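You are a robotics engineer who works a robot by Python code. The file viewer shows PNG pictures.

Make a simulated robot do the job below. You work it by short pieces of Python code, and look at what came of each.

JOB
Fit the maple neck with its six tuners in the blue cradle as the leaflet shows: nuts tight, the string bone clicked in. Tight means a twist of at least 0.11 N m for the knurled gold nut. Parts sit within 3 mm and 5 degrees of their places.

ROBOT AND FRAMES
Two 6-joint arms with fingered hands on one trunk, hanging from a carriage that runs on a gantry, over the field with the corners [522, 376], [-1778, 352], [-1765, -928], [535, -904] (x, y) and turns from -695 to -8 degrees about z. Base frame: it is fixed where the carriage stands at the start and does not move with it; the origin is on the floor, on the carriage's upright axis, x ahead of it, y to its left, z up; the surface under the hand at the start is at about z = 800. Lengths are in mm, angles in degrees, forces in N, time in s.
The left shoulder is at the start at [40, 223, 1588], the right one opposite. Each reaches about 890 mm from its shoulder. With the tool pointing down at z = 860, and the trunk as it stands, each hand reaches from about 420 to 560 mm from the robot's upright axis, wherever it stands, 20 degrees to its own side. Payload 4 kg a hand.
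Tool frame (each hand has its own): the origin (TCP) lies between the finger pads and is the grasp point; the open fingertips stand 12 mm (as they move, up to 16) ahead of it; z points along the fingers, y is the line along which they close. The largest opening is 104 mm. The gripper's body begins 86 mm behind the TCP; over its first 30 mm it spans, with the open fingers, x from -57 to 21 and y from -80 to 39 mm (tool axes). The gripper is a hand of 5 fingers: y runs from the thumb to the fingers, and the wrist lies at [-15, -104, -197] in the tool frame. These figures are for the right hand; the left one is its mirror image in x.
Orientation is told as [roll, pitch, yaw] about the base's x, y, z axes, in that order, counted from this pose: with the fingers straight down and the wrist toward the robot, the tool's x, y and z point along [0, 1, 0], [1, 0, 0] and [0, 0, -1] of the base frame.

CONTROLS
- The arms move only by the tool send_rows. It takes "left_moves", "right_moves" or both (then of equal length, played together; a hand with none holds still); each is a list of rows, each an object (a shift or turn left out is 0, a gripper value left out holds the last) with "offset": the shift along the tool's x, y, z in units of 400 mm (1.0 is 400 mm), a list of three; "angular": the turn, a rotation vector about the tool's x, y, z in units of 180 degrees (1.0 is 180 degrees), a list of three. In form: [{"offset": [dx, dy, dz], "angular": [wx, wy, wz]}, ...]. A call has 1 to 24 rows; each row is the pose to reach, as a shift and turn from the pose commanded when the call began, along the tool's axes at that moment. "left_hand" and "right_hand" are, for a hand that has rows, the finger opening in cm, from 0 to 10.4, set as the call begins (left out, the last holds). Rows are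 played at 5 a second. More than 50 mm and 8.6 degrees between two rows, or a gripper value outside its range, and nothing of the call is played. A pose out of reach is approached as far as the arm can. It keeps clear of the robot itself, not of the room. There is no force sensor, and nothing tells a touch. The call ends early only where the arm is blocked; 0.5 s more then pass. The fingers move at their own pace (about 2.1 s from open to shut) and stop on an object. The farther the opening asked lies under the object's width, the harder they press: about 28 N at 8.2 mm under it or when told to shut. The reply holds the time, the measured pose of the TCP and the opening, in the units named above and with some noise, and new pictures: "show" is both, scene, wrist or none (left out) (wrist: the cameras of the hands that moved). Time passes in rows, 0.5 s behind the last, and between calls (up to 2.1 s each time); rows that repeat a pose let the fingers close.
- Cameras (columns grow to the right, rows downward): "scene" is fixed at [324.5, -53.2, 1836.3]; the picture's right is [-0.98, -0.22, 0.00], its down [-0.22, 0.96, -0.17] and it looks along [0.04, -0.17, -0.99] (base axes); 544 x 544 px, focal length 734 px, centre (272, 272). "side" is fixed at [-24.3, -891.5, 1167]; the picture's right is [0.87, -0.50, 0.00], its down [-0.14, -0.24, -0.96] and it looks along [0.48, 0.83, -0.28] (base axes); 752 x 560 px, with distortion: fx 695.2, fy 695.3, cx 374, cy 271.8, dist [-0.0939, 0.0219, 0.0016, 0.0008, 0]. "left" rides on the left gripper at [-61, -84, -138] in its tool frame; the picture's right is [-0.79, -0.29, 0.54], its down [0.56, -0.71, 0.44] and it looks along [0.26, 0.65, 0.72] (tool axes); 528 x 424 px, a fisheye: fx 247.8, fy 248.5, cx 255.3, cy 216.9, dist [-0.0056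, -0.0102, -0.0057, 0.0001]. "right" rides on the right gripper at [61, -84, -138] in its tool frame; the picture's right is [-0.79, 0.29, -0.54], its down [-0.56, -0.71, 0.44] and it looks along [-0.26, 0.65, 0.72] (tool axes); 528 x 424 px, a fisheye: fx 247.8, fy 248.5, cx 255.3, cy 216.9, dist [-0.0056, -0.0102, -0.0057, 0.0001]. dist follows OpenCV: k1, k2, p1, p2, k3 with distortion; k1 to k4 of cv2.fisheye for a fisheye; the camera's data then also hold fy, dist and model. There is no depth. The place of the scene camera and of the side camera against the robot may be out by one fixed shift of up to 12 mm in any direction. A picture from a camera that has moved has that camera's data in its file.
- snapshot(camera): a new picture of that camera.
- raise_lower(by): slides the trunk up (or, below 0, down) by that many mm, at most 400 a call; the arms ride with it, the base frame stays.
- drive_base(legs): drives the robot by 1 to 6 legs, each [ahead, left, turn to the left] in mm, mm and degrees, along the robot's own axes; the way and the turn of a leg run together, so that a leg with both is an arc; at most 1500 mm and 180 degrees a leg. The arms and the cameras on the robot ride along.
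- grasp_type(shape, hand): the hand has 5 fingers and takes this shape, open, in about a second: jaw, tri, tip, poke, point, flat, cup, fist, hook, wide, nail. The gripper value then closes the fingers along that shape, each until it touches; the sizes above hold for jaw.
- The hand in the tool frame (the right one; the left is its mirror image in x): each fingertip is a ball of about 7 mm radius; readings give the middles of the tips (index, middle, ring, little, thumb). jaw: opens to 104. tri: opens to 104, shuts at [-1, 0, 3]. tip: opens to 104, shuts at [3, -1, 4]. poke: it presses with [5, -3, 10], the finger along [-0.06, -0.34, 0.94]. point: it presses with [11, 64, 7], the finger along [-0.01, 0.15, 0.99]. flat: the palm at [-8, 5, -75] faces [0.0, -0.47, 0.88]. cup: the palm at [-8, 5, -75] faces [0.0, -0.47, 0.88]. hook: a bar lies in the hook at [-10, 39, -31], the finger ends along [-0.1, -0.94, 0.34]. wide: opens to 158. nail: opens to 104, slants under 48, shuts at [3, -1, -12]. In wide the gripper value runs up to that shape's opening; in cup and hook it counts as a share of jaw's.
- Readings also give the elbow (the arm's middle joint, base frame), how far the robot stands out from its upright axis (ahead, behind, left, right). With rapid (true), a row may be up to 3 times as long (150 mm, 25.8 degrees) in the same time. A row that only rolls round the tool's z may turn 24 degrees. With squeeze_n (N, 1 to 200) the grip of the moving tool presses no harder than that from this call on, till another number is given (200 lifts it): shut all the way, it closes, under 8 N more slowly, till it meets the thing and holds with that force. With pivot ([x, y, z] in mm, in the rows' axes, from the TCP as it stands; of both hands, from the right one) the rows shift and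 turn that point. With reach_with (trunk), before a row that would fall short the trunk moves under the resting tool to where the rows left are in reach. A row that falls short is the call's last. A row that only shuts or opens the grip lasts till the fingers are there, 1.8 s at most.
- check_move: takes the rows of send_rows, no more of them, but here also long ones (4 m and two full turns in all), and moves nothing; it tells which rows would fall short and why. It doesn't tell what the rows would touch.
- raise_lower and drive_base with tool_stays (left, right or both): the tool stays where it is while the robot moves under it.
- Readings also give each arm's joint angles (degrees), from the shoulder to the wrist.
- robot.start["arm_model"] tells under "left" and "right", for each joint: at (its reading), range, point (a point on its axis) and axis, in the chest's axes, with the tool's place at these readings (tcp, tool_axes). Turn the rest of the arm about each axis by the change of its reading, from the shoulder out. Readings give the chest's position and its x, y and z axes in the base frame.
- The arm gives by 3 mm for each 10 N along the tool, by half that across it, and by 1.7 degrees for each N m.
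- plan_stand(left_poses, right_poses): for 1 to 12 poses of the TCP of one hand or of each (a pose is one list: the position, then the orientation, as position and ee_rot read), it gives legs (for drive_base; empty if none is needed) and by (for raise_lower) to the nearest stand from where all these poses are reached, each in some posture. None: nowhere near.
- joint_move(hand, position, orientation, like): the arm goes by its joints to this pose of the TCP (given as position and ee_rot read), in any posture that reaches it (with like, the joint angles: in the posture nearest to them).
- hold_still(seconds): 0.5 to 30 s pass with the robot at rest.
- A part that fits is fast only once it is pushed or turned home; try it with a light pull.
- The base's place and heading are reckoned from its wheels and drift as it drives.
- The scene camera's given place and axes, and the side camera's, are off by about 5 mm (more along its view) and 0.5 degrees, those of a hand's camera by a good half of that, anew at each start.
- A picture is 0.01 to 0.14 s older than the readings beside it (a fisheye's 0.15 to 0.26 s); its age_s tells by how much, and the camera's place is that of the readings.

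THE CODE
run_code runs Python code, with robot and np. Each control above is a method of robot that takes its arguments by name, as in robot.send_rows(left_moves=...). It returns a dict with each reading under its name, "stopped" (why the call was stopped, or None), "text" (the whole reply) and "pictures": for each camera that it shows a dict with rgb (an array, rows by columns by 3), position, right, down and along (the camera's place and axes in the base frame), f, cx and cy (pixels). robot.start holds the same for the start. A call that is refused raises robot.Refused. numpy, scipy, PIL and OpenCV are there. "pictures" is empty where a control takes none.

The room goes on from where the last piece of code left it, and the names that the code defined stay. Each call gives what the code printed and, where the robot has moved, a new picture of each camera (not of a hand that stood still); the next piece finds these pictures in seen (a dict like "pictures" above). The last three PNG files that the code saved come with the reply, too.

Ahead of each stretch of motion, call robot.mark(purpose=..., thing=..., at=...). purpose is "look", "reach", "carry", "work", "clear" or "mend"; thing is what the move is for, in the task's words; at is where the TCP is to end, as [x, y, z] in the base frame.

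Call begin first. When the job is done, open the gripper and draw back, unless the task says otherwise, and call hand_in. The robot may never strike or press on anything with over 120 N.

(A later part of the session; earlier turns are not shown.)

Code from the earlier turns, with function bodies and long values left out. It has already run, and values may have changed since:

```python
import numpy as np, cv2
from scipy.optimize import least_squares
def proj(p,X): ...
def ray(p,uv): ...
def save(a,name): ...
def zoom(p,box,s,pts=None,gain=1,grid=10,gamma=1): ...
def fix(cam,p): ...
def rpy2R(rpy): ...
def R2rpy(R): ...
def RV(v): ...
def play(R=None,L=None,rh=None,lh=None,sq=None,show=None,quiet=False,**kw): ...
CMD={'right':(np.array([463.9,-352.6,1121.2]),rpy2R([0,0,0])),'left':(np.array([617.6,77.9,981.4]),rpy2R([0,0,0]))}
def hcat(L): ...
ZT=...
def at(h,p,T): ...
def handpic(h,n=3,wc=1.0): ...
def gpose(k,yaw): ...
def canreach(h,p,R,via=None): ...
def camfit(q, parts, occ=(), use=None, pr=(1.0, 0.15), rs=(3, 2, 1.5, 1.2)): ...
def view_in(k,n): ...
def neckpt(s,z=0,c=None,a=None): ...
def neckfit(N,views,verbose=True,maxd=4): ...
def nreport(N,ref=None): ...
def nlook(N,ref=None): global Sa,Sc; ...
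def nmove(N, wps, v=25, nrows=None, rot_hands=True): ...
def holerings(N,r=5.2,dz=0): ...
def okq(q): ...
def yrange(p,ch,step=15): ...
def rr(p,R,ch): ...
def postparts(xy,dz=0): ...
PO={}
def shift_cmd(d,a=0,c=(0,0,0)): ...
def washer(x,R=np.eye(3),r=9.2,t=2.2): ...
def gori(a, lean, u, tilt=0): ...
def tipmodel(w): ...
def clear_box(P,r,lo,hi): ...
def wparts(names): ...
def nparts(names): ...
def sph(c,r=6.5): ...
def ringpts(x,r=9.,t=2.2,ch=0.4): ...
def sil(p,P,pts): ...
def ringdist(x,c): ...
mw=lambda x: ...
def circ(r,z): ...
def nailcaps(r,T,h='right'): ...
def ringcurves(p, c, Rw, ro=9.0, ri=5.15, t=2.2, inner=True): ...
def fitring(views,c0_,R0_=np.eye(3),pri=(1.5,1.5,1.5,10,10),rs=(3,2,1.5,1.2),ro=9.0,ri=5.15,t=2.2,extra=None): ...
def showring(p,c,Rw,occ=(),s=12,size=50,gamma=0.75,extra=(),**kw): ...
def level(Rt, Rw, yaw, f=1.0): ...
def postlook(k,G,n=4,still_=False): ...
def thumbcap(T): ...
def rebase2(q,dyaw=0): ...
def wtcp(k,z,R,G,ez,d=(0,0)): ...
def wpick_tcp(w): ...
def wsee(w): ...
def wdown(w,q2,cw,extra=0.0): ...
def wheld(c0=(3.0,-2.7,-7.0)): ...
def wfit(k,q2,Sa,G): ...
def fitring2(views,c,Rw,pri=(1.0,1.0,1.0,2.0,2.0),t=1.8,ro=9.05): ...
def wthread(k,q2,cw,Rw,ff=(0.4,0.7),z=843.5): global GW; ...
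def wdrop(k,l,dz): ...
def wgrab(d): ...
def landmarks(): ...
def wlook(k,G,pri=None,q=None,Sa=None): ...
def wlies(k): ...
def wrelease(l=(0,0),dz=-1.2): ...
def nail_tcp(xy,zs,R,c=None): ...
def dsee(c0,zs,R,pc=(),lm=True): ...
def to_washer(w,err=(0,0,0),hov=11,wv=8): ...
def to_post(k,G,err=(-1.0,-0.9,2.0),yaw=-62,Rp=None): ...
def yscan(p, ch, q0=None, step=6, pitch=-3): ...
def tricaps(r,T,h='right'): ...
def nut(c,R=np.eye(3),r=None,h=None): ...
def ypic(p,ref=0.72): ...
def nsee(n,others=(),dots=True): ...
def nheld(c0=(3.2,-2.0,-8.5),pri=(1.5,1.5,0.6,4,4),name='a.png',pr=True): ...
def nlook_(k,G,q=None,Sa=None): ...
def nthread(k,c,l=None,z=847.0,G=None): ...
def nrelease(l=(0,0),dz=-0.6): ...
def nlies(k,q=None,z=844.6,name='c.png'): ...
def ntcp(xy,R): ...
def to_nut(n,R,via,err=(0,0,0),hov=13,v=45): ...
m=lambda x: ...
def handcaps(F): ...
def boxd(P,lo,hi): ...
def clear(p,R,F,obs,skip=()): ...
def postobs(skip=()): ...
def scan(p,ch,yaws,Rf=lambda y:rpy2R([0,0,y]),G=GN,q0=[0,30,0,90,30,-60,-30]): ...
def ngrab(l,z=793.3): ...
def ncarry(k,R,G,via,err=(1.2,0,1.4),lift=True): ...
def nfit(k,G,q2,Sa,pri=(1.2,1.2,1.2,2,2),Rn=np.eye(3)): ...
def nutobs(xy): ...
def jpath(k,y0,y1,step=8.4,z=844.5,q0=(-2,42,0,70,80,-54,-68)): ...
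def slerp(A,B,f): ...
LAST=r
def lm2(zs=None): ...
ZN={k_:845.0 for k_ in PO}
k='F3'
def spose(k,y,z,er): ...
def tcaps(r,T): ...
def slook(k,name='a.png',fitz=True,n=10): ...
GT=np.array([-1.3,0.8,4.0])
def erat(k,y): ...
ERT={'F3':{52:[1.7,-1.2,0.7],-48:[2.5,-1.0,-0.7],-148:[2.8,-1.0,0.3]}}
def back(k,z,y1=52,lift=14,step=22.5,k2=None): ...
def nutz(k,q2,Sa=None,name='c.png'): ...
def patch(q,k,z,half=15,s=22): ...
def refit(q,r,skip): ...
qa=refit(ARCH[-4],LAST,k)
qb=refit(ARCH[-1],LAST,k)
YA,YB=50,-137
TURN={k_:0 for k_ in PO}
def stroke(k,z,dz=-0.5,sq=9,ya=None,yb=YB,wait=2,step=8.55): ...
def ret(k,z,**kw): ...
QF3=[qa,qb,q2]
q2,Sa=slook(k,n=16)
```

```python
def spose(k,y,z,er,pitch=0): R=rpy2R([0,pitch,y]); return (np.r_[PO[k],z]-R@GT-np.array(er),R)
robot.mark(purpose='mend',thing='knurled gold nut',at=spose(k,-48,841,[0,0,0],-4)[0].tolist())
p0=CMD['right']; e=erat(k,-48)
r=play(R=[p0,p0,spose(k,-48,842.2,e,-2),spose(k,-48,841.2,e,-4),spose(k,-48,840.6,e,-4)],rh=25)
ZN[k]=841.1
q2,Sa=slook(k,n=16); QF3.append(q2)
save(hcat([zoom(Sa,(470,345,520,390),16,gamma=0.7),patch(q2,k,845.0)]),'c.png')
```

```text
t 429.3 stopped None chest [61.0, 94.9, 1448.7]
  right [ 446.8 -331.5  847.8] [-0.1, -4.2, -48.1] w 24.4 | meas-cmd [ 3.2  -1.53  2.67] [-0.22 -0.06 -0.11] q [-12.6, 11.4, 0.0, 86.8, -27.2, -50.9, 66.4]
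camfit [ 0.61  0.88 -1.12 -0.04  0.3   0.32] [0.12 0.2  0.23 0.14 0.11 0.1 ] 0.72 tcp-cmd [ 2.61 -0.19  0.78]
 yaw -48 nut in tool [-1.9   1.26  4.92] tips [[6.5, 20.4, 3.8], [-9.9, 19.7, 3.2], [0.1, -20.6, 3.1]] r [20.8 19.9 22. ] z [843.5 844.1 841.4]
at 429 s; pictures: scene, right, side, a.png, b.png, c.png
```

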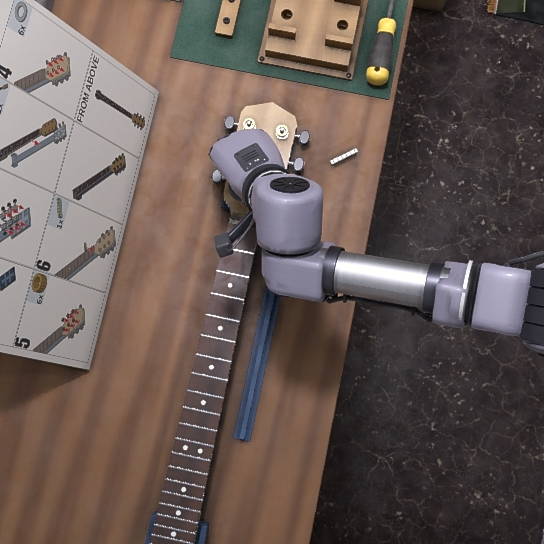

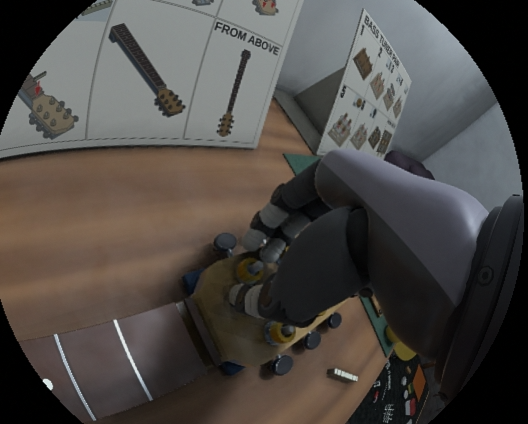

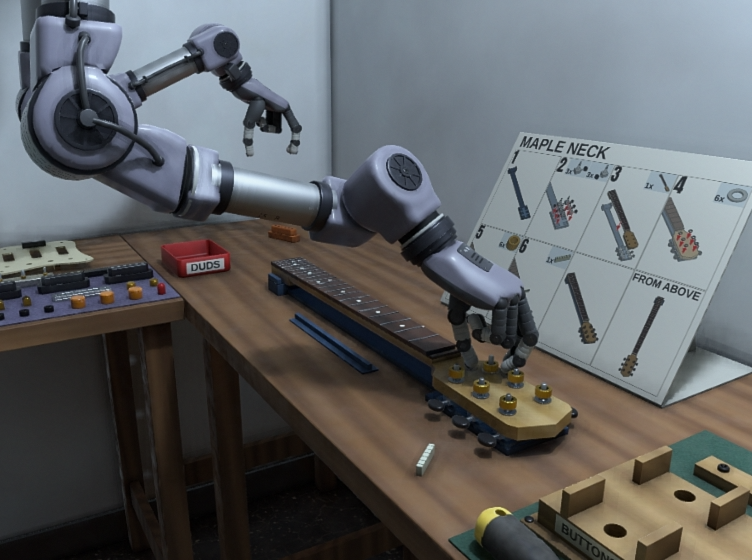

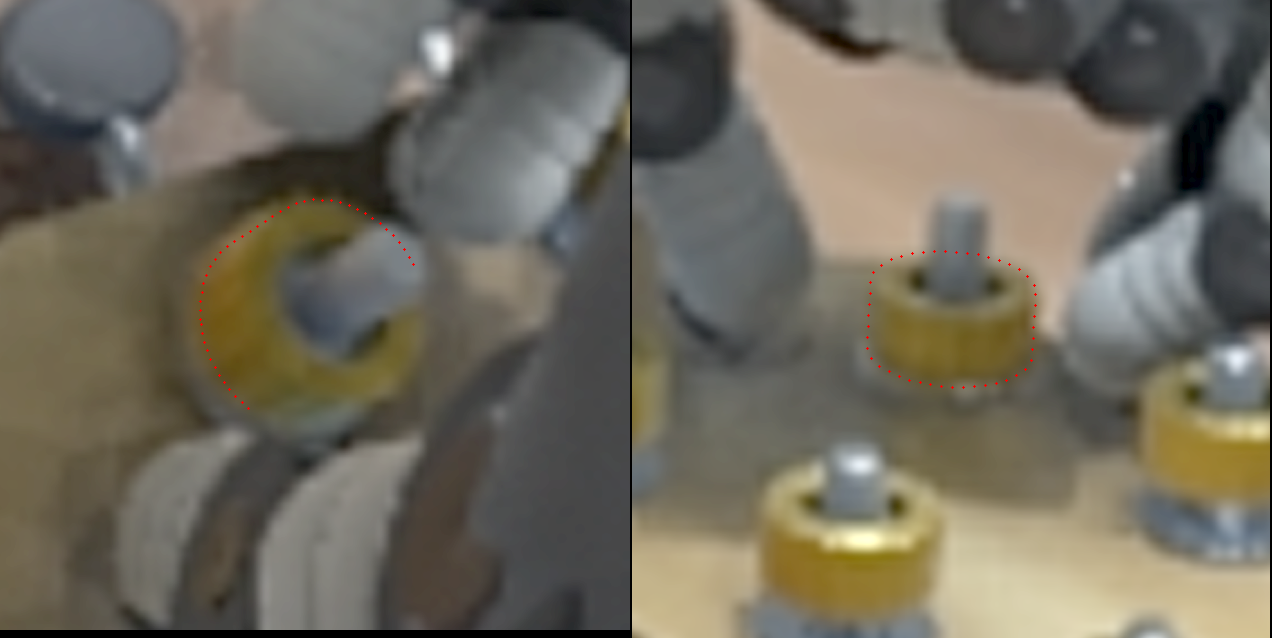

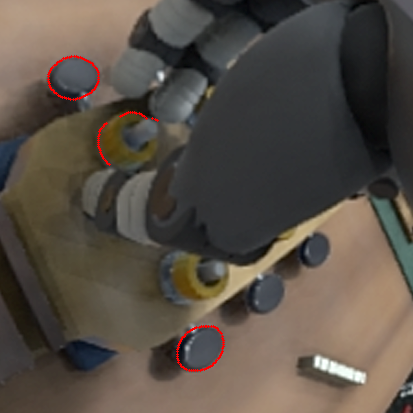

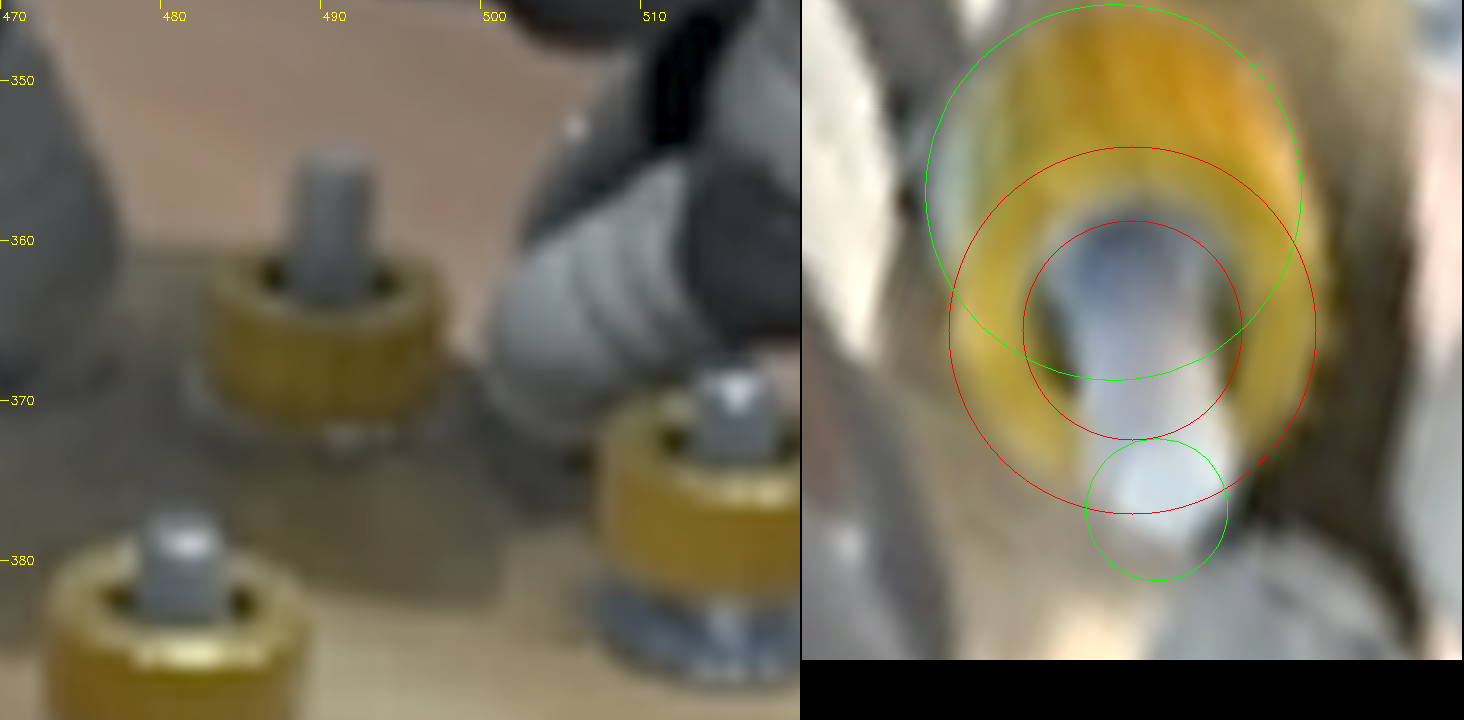

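```python
SF3=[Sa]
def stroke(k,z,dz=-0.5,sq=9,yb=YB,wait=2,step=8.5,pitch=0):
    p0,R=CMD['right']; ya=R2rpy(R)[2]; n=int(np.ceil((ya-yb)/step-1e-6))
    if n>24-wait: n=24-wait; yb=ya-n*step
    P=[spose(k,ya,z,erat(k,ya),pitch)]*wait+[spose(k,ya+(yb-ya)*f,z+dz*f,erat(k,ya+(yb-ya)*f),pitch) for f in np.linspace(0,1,n+1)[1:]]
    r=play(R=P,rh=0,sq=sq,quiet=True); TURN[k]+=ya-yb; F=np.array(r['right_fingertips'])
    print('stroke',k,'to %.1f'%yb,r['stopped'],'w',r['right_gripper_width'],F[[0,1,4]].tolist(),'meas-cmd',(np.array(r['right_position'])-CMD['right'][0]).round(1),r['right_ee_rot'],'total %.0f'%TURN[k]); return r
robot.mark(purpose='work',thing='knurled gold nut',at=spose(k,-137,841,[0,0,0],-3)[0].tolist())
r=stroke(k,839.0,dz=0,sq=15,pitch=-3,wait=3)
q2,Sa=slook(k,n=12); QF3.append(q2); print(R2rpy(q2['T'][1]))
```

```text
stroke F3 to -137.0 None w 6.3 [[6.0, 8.8, 2.8], [-9.4, 7.9, 3.0], [1.3, -7.2, 0.8]] meas-cmd [4.6 1.1 3.9] [0.6, -2.8, -137.1] total 1136
camfit [-0.38 -0.08  0.85  0.    0.12  0.22] [0.13 0.1  0.23 0.11 0.1  0.06] 0.67 tcp-cmd [3.05 0.06 2.86]
 yaw -137 nut in tool [-0.87  1.83  4.69] tips [[6.0, 8.8, 2.8], [-9.4, 7.9, 3.0], [1.3, -7.2, 0.8]] r [ 9.7 10.4  9.5] z [843.4 843.1 844.5]
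[   0.31   -2.96 -136.86]
at 432 s; pictures: scene, right, side, a.png, b.png
```

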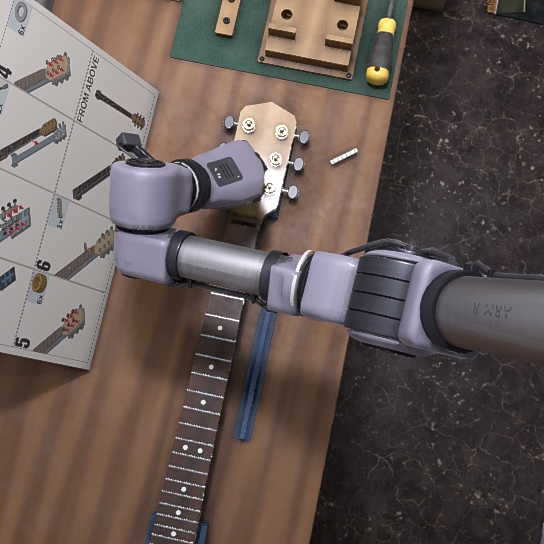

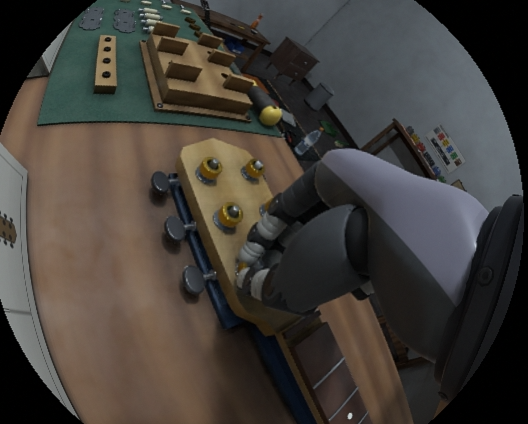

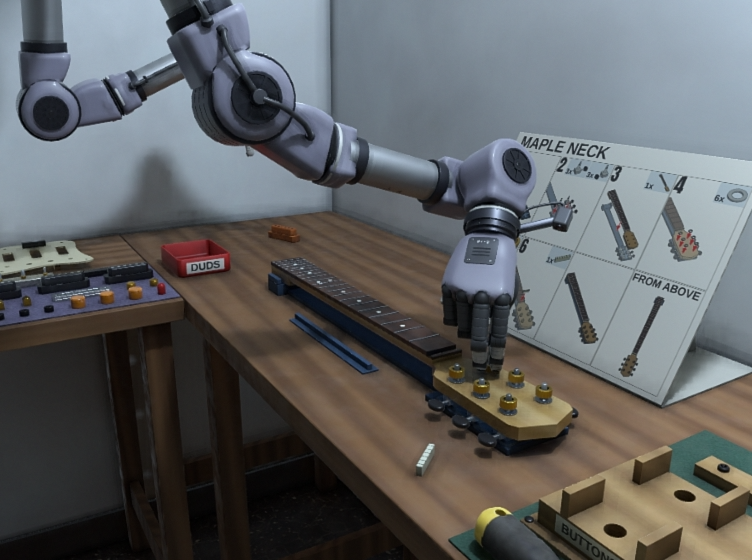

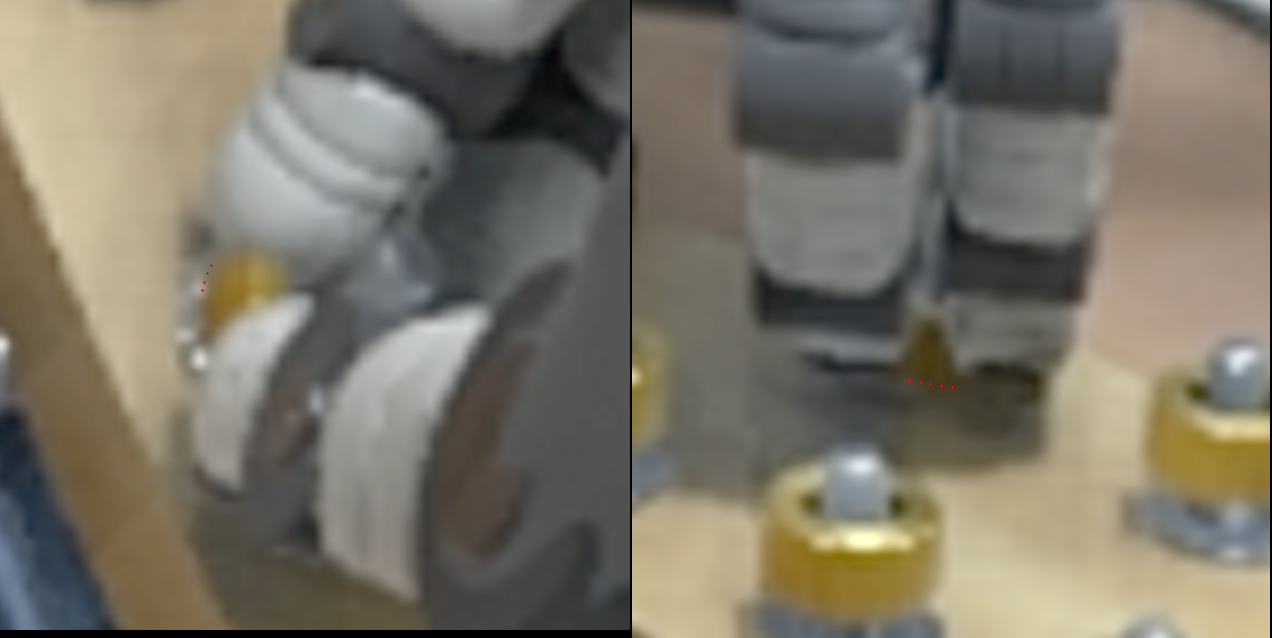

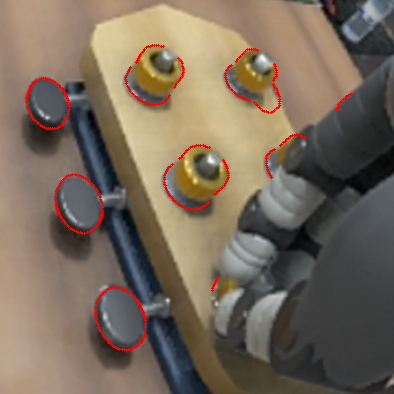

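```python
qL=handpic('right',24); RL=dict(LAST)
p0=CMD['right']; r=play(R=[p0,p0],rh=27); print(r['right_fingertips'])
qU=handpic('right',24)
def handmask(q):
    m=np.full(q['rgb'].shape[:2],255,np.uint8)
    cv2.fillPoly(m,[np.array([[225,305],[225,235],[262,185],[300,150],[335,135],[400,160],[480,190],[528,180],[528,424],[420,424],[370,345],[300,345]],np.int32)],0)
    yy,xx=np.mgrid[:m.shape[0],:m.shape[1]]; m[np.hypot(xx-255,yy-217)>250]=0; return m
def relpose(qa,qb,T=None,name=None):
    g=lambda q:cv2.cvtColor(q['rgb'],cv2.COLOR_RGB2GRAY).astype(np.float32)
    def nrm(a):
        l=np.log(a+12); h=l-cv2.GaussianBlur(l,(0,0),5); return np.clip(128+h*260,0,255).astype(np.uint8)
    A,B=nrm(g(qa)),nrm(g(qb)); p=cv2.goodFeaturesToTrack(A,300,0.03,6,mask=handmask(qa),blockSize=5)
    p2,st,er=cv2.calcOpticalFlowPyrLK(A,B,p,None,winSize=(13,13),maxLevel=2,criteria=(3,50,0.001)); ok=st.ravel()>0; p=p[ok,0].astype(float); p2=p2[ok,0].astype(float)
    T=T or qa['T']; c0=fix('right',at('right',qa['raw'],T)); C=np.array(c0['position']); X=[]
    for uv in p:
        d=np.array(ray(c0,uv)[-1] if isinstance(ray(c0,uv),tuple) else ray(c0,uv)).ravel()[-3:]; d=d/np.linalg.norm(d); P_=C+d*2500
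        if d[2]<-0.02:
            Q=C+d*(ZT+5-C[2])/d[2]; H=C+d*(838-C[2])/d[2]
            if 380<H[0]<465 and -450<H[1]<-280 or 398<H[0]<446 and -280<=H[1]<200: P_=H
            elif Q[0]>265 and Q[0]<900 and -1000<Q[1]<700: P_=Q
            else: P_=C+d*min(2500,-C[2]/d[2])
        X.append(P_)
    X=np.array(X); u0=proj(c0,X)
    f=lambda x:((proj(fix('right',at('right',qa['raw'],(T[0]+x[:3],RV(x[3:])@T[1]))),X)-u0)-(p2-p)).ravel()
    s=least_squares(f,np.zeros(6),loss='cauchy',f_scale=0.12,diff_step=None,x_scale=[1,1,1,.2,.2,.2]); res=np.linalg.norm(s.fun.reshape(-1,2),axis=1)
    print('rel',s.x.round(3),'n',len(p),'med res %.3f'%np.median(res))
    if name:
        a=cv2.resize(qa['rgb'],None,fx=2,fy=2)
        for u,v,e in zip(p,p2,res): cv2.line(a,tuple((u*2).astype(int).tolist()),tuple(((u+(v-u)*8)*2).astype(int).tolist()),(0,255,0) if e<0.25 else (255,0,0),1); cv2.circle(a,tuple((u*2).astype(int).tolist()),1,(255,255,0),-1)
        save(a,name)
    return s.x
x=relpose(qL,qU,name='a.png')
```

```text
t 434.4 stopped None chest [61.3, 95.0, 1447.9]
  right [ 446.4 -333.5  844.2] [0.5, -3.2, -137.2] w 29.4 | meas-cmd [ 1.51 -1.59  1.36] [-0.5  -0.19 -0.17] q [16.9, 6.4, 0.0, 55.3, -22.4, -100.8, 135.5]
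[[7.7, 21.1, 3.9], [-9.9, 20.2, 4.5], [-26.0, -7.7, -55.9], [-41.6, -10.5, -61.7], [-0.7, -23.6, 3.3]]
rel [-1.31 -0.56 -1.07 -0.07  0.07 -0.72] n 281 med res 0.216
at 434 s; pictures: scene, right, side, a.png
```

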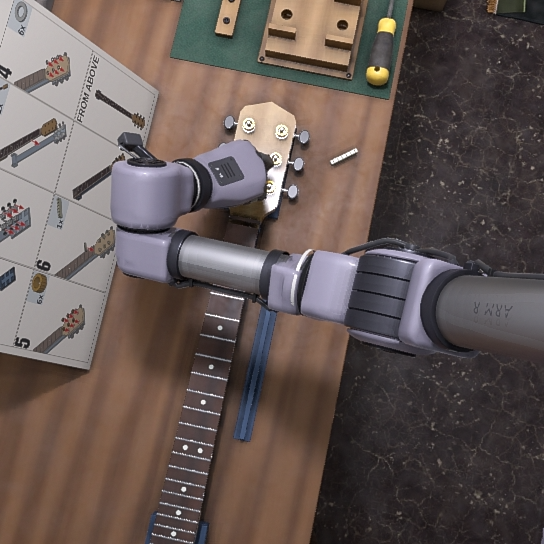

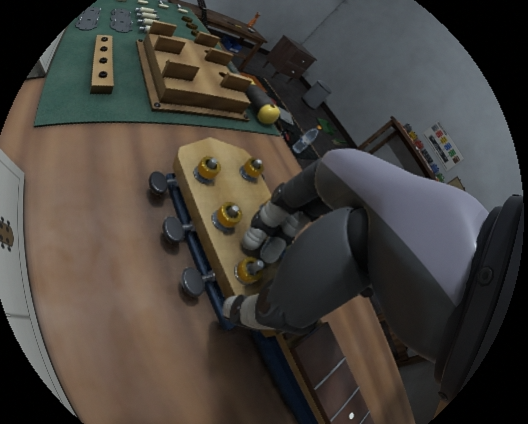

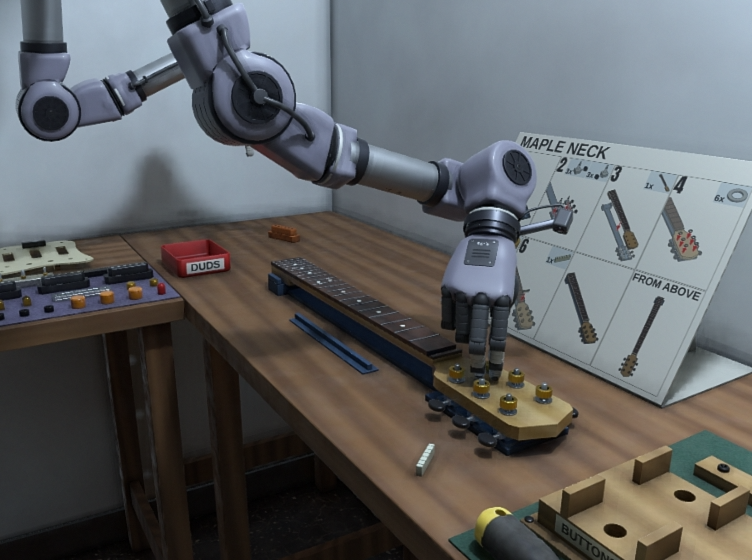

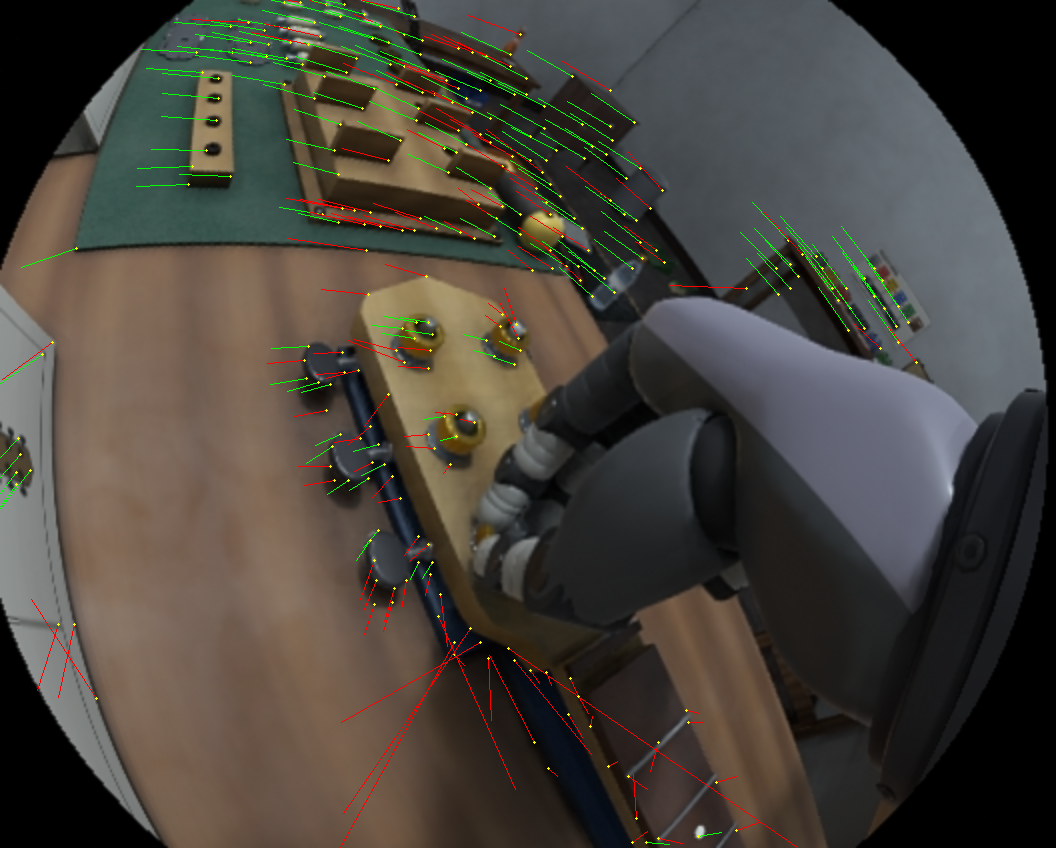

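```python
YA,YB=54,-142; SPR={'F3':-0.72}
for k_ in PO: ERT[k_]={52:[2.2,-1.3,0.1],-48:[2.3,-0.9,-0.3],-148:[2.5,-1.0,0.2]}
def hop(k2,z=844.3,y1=YA,step=22.5):
    p0,R=CMD['right']; _,pit,y0=R2rpy(R); pe,Re=spose(k2,y1,z,erat(k2,y1)); c=np.r_[PO[k2],869.5]-erat(k2,-48)*[1,1,0]; up=np.r_[p0[:2],868]
    robot.mark(purpose='reach',thing='knurled gold nut',at=(pe+erat(k2,y1)).tolist())
    P=[(p0+(up-p0)*0.3,rpy2R([0,pit*0.7,y0+3])),(p0+(up-p0)*0.8,rpy2R([0,pit*0.2,y0+10.8])),(up+(c-up)*0.2,rpy2R([0,0,y0+19])),(up+(c-up)*0.65,rpy2R([0,0,y0+27.4])),(c,rpy2R([0,0,y0+35.8]))]
    ya,yb=y0+35.8,y1-20; n=int(np.ceil((yb-ya)/step))
    P+=[(c,rpy2R([0,0,ya+(yb-ya)*i/n])) for i in range(1,n+1)]
    P+=[(c+(pe-c)*[0.5,0.5,0.22],rpy2R([0,0,y1-11.6])),(c+(pe-c)*[0.9,0.9,0.6],rpy2R([0,0,y1-3.6])),(c+(pe-c)*[1,1,0.92],rpy2R([0,0,y1-0.4])),(pe,Re)]
    r=play(R=P,rh=26,quiet=True); assert r['stopped'] is None and abs(r['right_ee_rot'][2]-y1)<2,r['text']; return r
ZN['F3']=841.0; k='N3'
r=hop(k); q2,Sa=slook(k,n=16); QN={k:[q2]}
save(hcat([zoom(Sa,(435,345,530,405),9,gamma=0.7),patch(q2,k,849)]),'c.png')
```

```text
camfit [-0.44 -0.02 -0.81  0.05 -0.04 -0.47] [0.13 0.07 0.2  0.12 0.12 0.06] 0.62 tcp-cmd [ 1.29 -0.7   0.1 ]
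 yaw 54 nut in tool [-2.37  0.86  3.32] tips [[6.8, 20.3, 4.1], [-9.9, 20.2, 4.5], [0.4, -21.6, 3.2]] r [21.5 20.8 22.6] z [844.2 843.9 845. ]
at 438 s; pictures: scene, right, side, a.png, b.png, c.png
```

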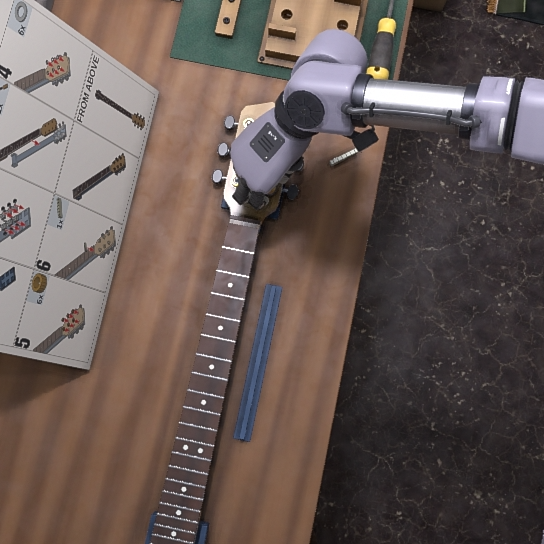

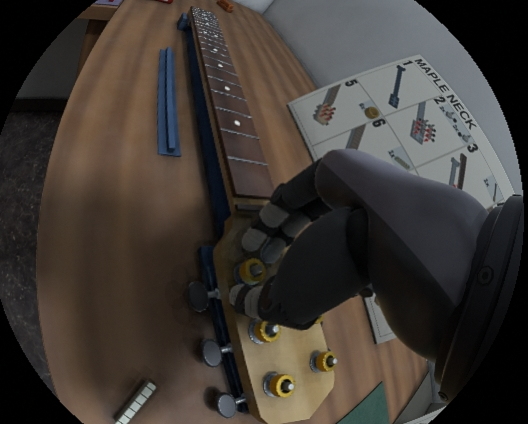

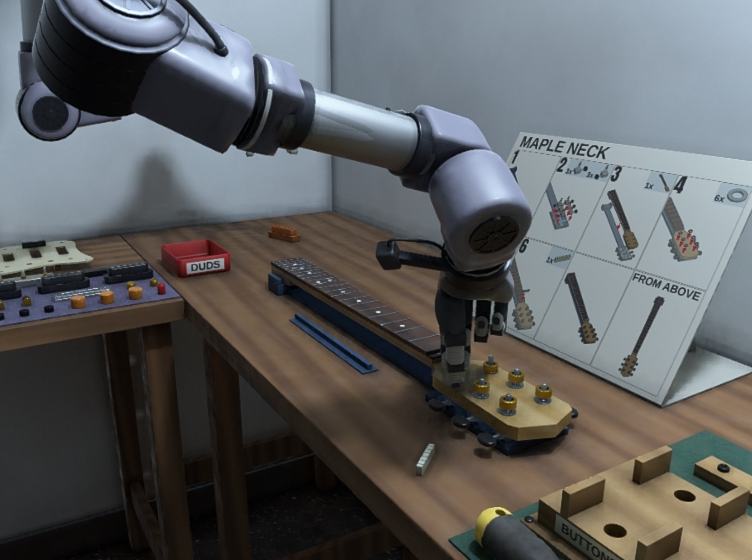

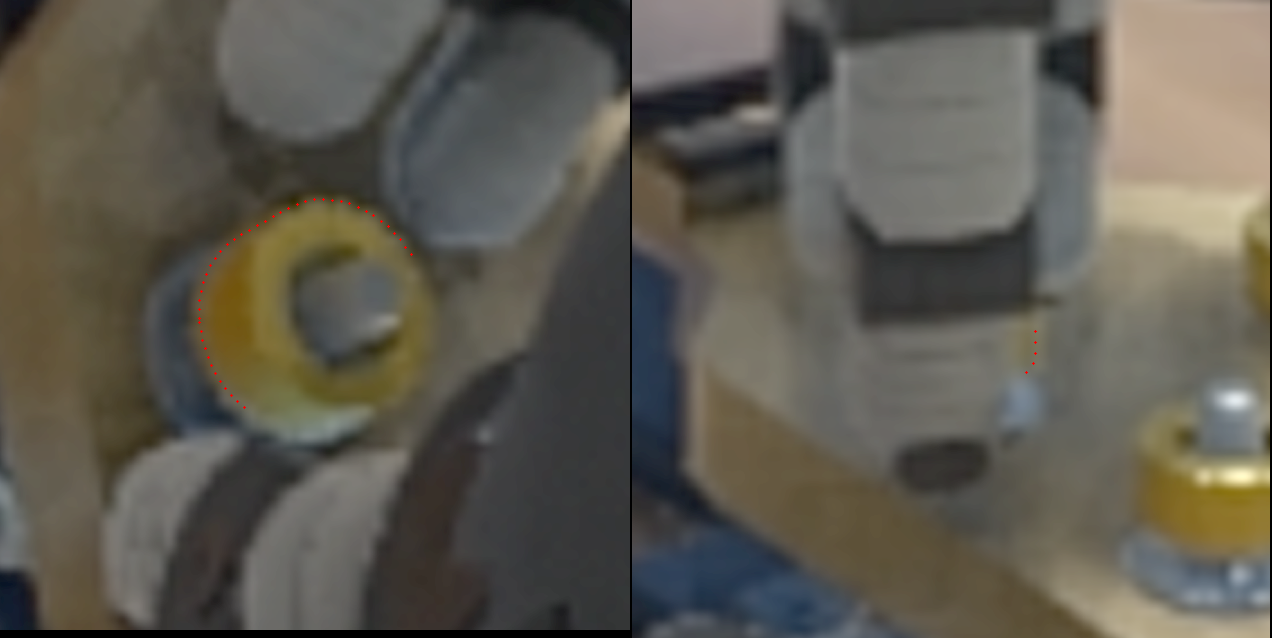

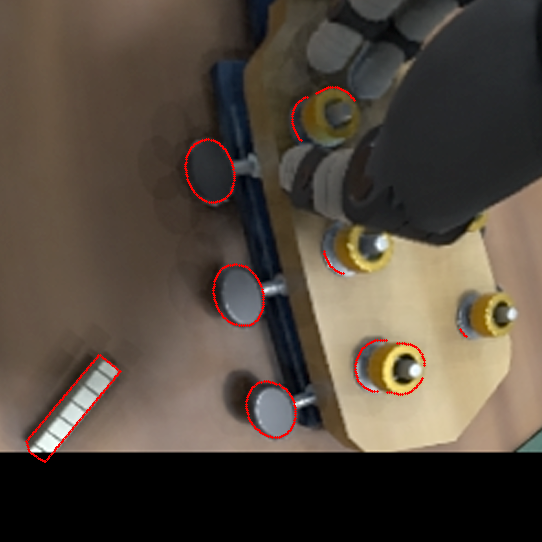

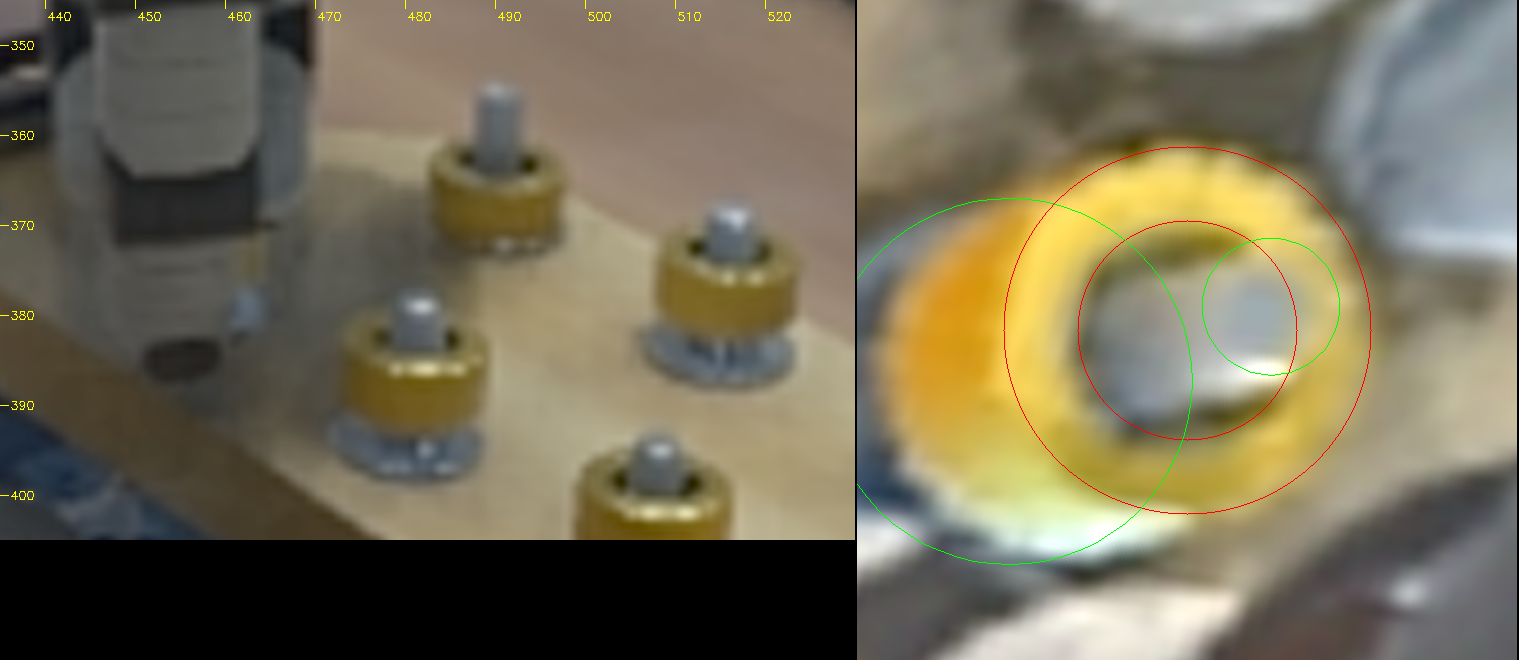

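```python
ZS=[844.3,843.7,843.2,842.8,842.5,842.3]
def ret(k,z,y1=None,pitch=0):
    y1=YA if y1 is None else y1
    p0,R=CMD['right']; _,pit,y0=R2rpy(R); pe,Re=spose(k,y1,z,erat(k,y1),pitch); step=22.5
    c=np.r_[PO[k],0]-erat(k,-48)*[1,1,0]; c[2]=max(p0[2],846.3)+14
    P=[(p0,R),(p0+(c-p0)*[0.2,0.2,0.45],rpy2R([0,pit*0.4,y0+3])),(c,rpy2R([0,0,y0+11.2]))]
    ya,yb=y0+11.2,y1-12.6; n=int(np.ceil((yb-ya)/step))
    P+=[(c,rpy2R([0,0,ya+(yb-ya)*i/n])) for i in range(1,n+1)]
    P+=[(c+(pe-c)*[0.7,0.7,0.35],rpy2R([0,pitch*0.4,y1-4.5])),(c+(pe-c)*[1,1,0.85],rpy2R([0,pitch*0.9,y1-0.6])),(pe,Re)]
    r=play(R=P,rh=26,quiet=True); assert r['stopped'] is None and abs(r['right_ee_rot'][2]-y1)<2,r['text']; return r
def rundown(k,i0,i1,last=None):
    for i in range(i0,i1):
        r=stroke(k,ZS[i],dz=ZS[i+1]-ZS[i],sq=9,yb=YB,wait=1,step=8.55); assert r['stopped'] is None
        if last and i==i1-1: ret(k,**last)
        else: ret(k,ZS[i+1])
        ZN[k]=max(841.0,845-TURN[k]/360*1.27)
ERT[k][52]=[1.7,-1.0,0.1]
robot.mark(purpose='work',thing='knurled gold nut',at=spose(k,YB,841,[0,0,0])[0].tolist())
rundown(k,0,2); q2,Sa=slook(k); QN[k].append(q2); print(ZN[k])
save(hcat([patch(QN[k][0],k,849),patch(q2,k,ZN[k]+4)]),'c.png')
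```

```text
stroke N3 to -142.0 None w 10.5 [[6.4, 10.9, 4.4], [-9.7, 12.2, 2.5], [-0.7, -11.6, 3.2]] meas-cmd [ 2.  -2.3  0.7] [0.3, 0.0, -142.0] total 196
stroke N3 to -142.0 None w 11.9 [[5.7, 11.3, 4.1], [-9.8, 10.6, 3.8], [0.2, -13.5, 1.6]] meas-cmd [ 1.7 -2.6  1.8] [0.3, -0.1, -142.2] total 392
camfit [ 0.03 -0.52 -0.21 -0.01  0.   -0.1 ] [0.14 0.07 0.22 0.12 0.13 0.06] 0.63 tcp-cmd [ 0.77 -1.58  0.93]
 yaw 54 nut in tool [-1.69  1.83  4.42] tips [[7.3, 20.4, 4.9], [-10.0, 21.2, 2.9], [-0.3, -20.9, 3.4]] r [20.6 21.1 22.8] z [843.1 845.1 844.6]
843.6171111111111
at 459 s; pictures: scene, side, a.png, b.png, c.png
```

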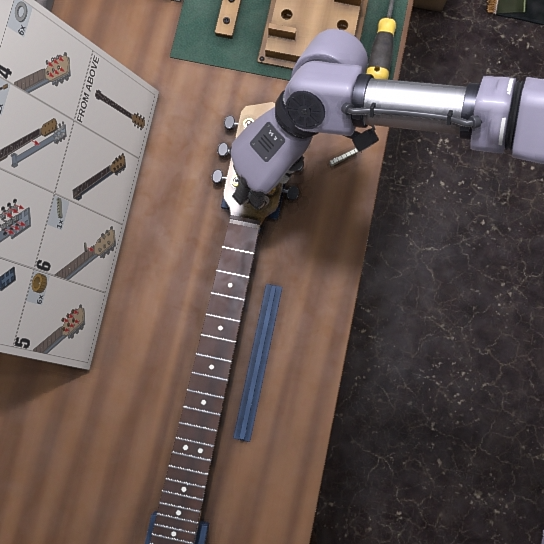

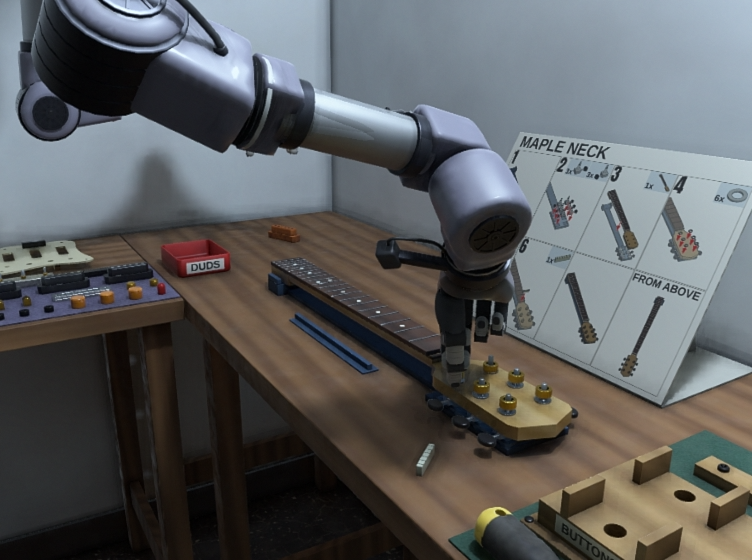

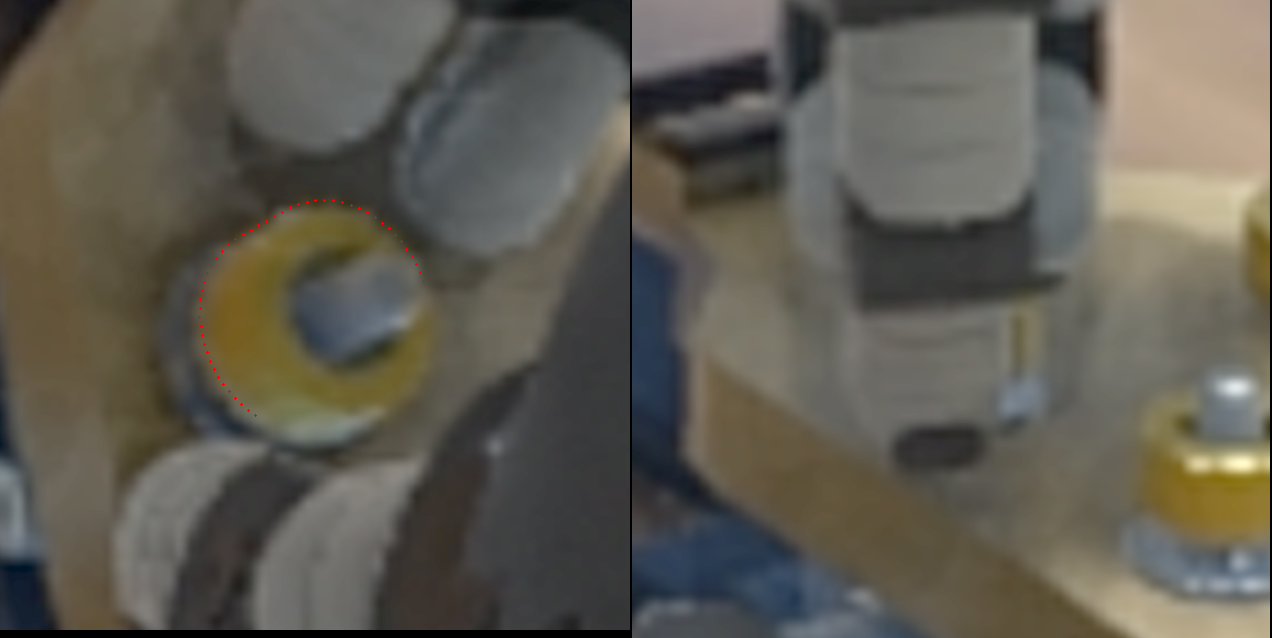

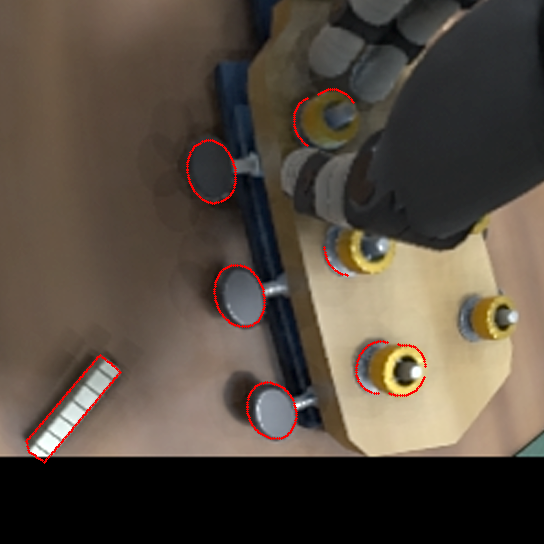

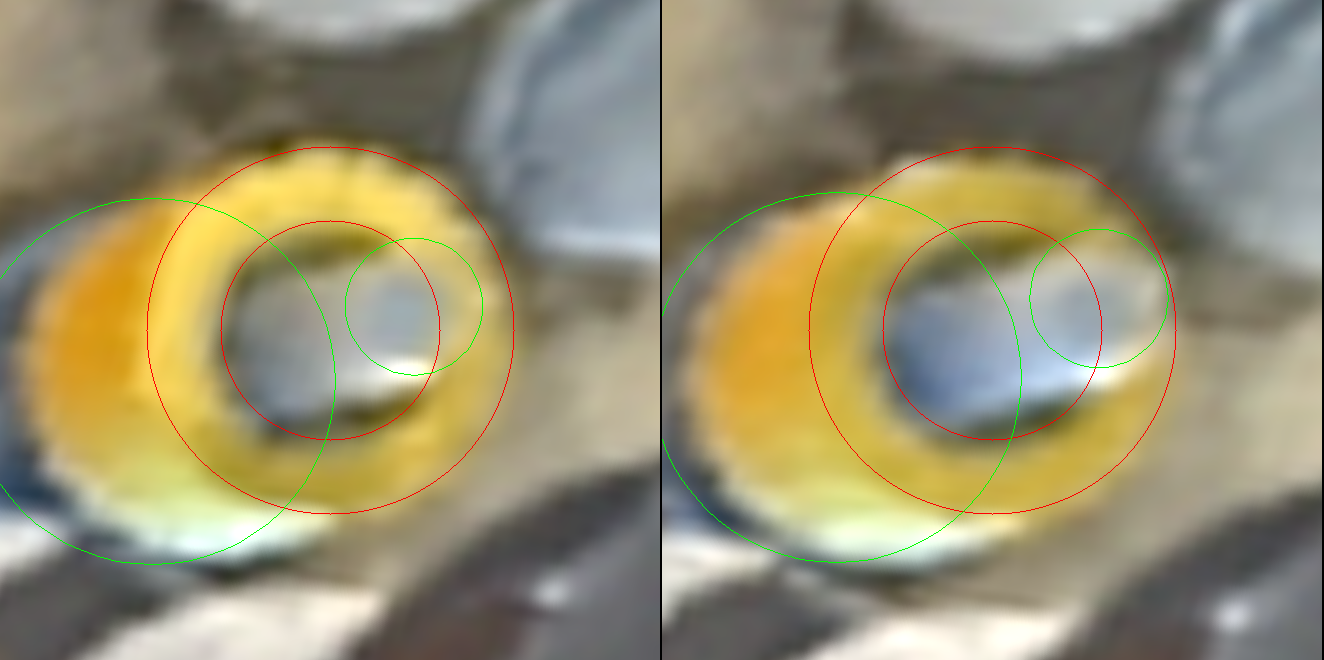

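```python
def spring(name=None):
    qL=handpic('right',16); p0=CMD['right']; r=play(R=[p0],rh=26,quiet=True); qU=handpic('right',16); x=relpose(qL,qU,name=name)
    print('   twist about %.2f N m'%(-x[5]/1.7),np.array(r['right_fingertips'])[[0,1,4]].tolist()); return x,qL,qU
ERT[k][52]=[1.3,-1.2,0.4]; ERT[k][-148]=[2.0,-1.3,0.4]
rundown(k,2,4)
r=stroke(k,ZS[4],dz=-0.2,sq=9,yb=YB,wait=1,step=8.55); ZN[k]=841.5
x,qL,qU=spring()
q2,Sa=slook(k); save(patch(q2,k,ZN[k]+4),'c.png')
```

```text
stroke N3 to -142.0 None w 7.5 [[6.6, 9.8, 4.3], [-9.7, 8.7, 2.5], [0.8, -13.1, 2.6]] meas-cmd [ 2.7 -1.9  1.4] [0.1, -0.2, -142.3] total 588
stroke N3 to -142.0 None w 10.3 [[6.0, 10.5, 3.8], [-10.4, 10.5, 3.6], [-1.1, -13.3, 1.9]] meas-cmd [ 1.8 -2.6  1.8] [0.5, 0.0, -142.0] total 784
stroke N3 to -142.0 None w 9.3 [[5.6, 11.2, 4.2], [-9.8, 10.0, 4.1], [-0.5, -12.8, 3.3]] meas-cmd [ 2.7 -0.9  1.4] [0.4, -0.2, -142.1] total 980
rel [ 0.32  0.37  0.06 -0.1  -0.03 -1.46] n 300 med res 0.186
   twist about 0.86 N m [[6.5, 21.1, 4.4], [-10.3, 20.6, 4.3], [0.7, -20.5, 3.2]]
camfit [-0.29 -0.24 -1.34 -0.19  0.21 -0.1 ] [0.05 0.05 0.13 0.08 0.05 0.03] 0.68 tcp-cmd [ 1.55 -1.17 -0.86]
 yaw -142 nut in tool [-0.94  0.47  3.59] tips [[6.5, 21.1, 4.4], [-10.3, 20.6, 4.3], [0.7, -20.5, 3.2]] r [21.9 22.2 21. ] z [840.9 840.9 841.7]
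at 487 s; pictures: scene, right, side, a.png, b.png, c.png
```

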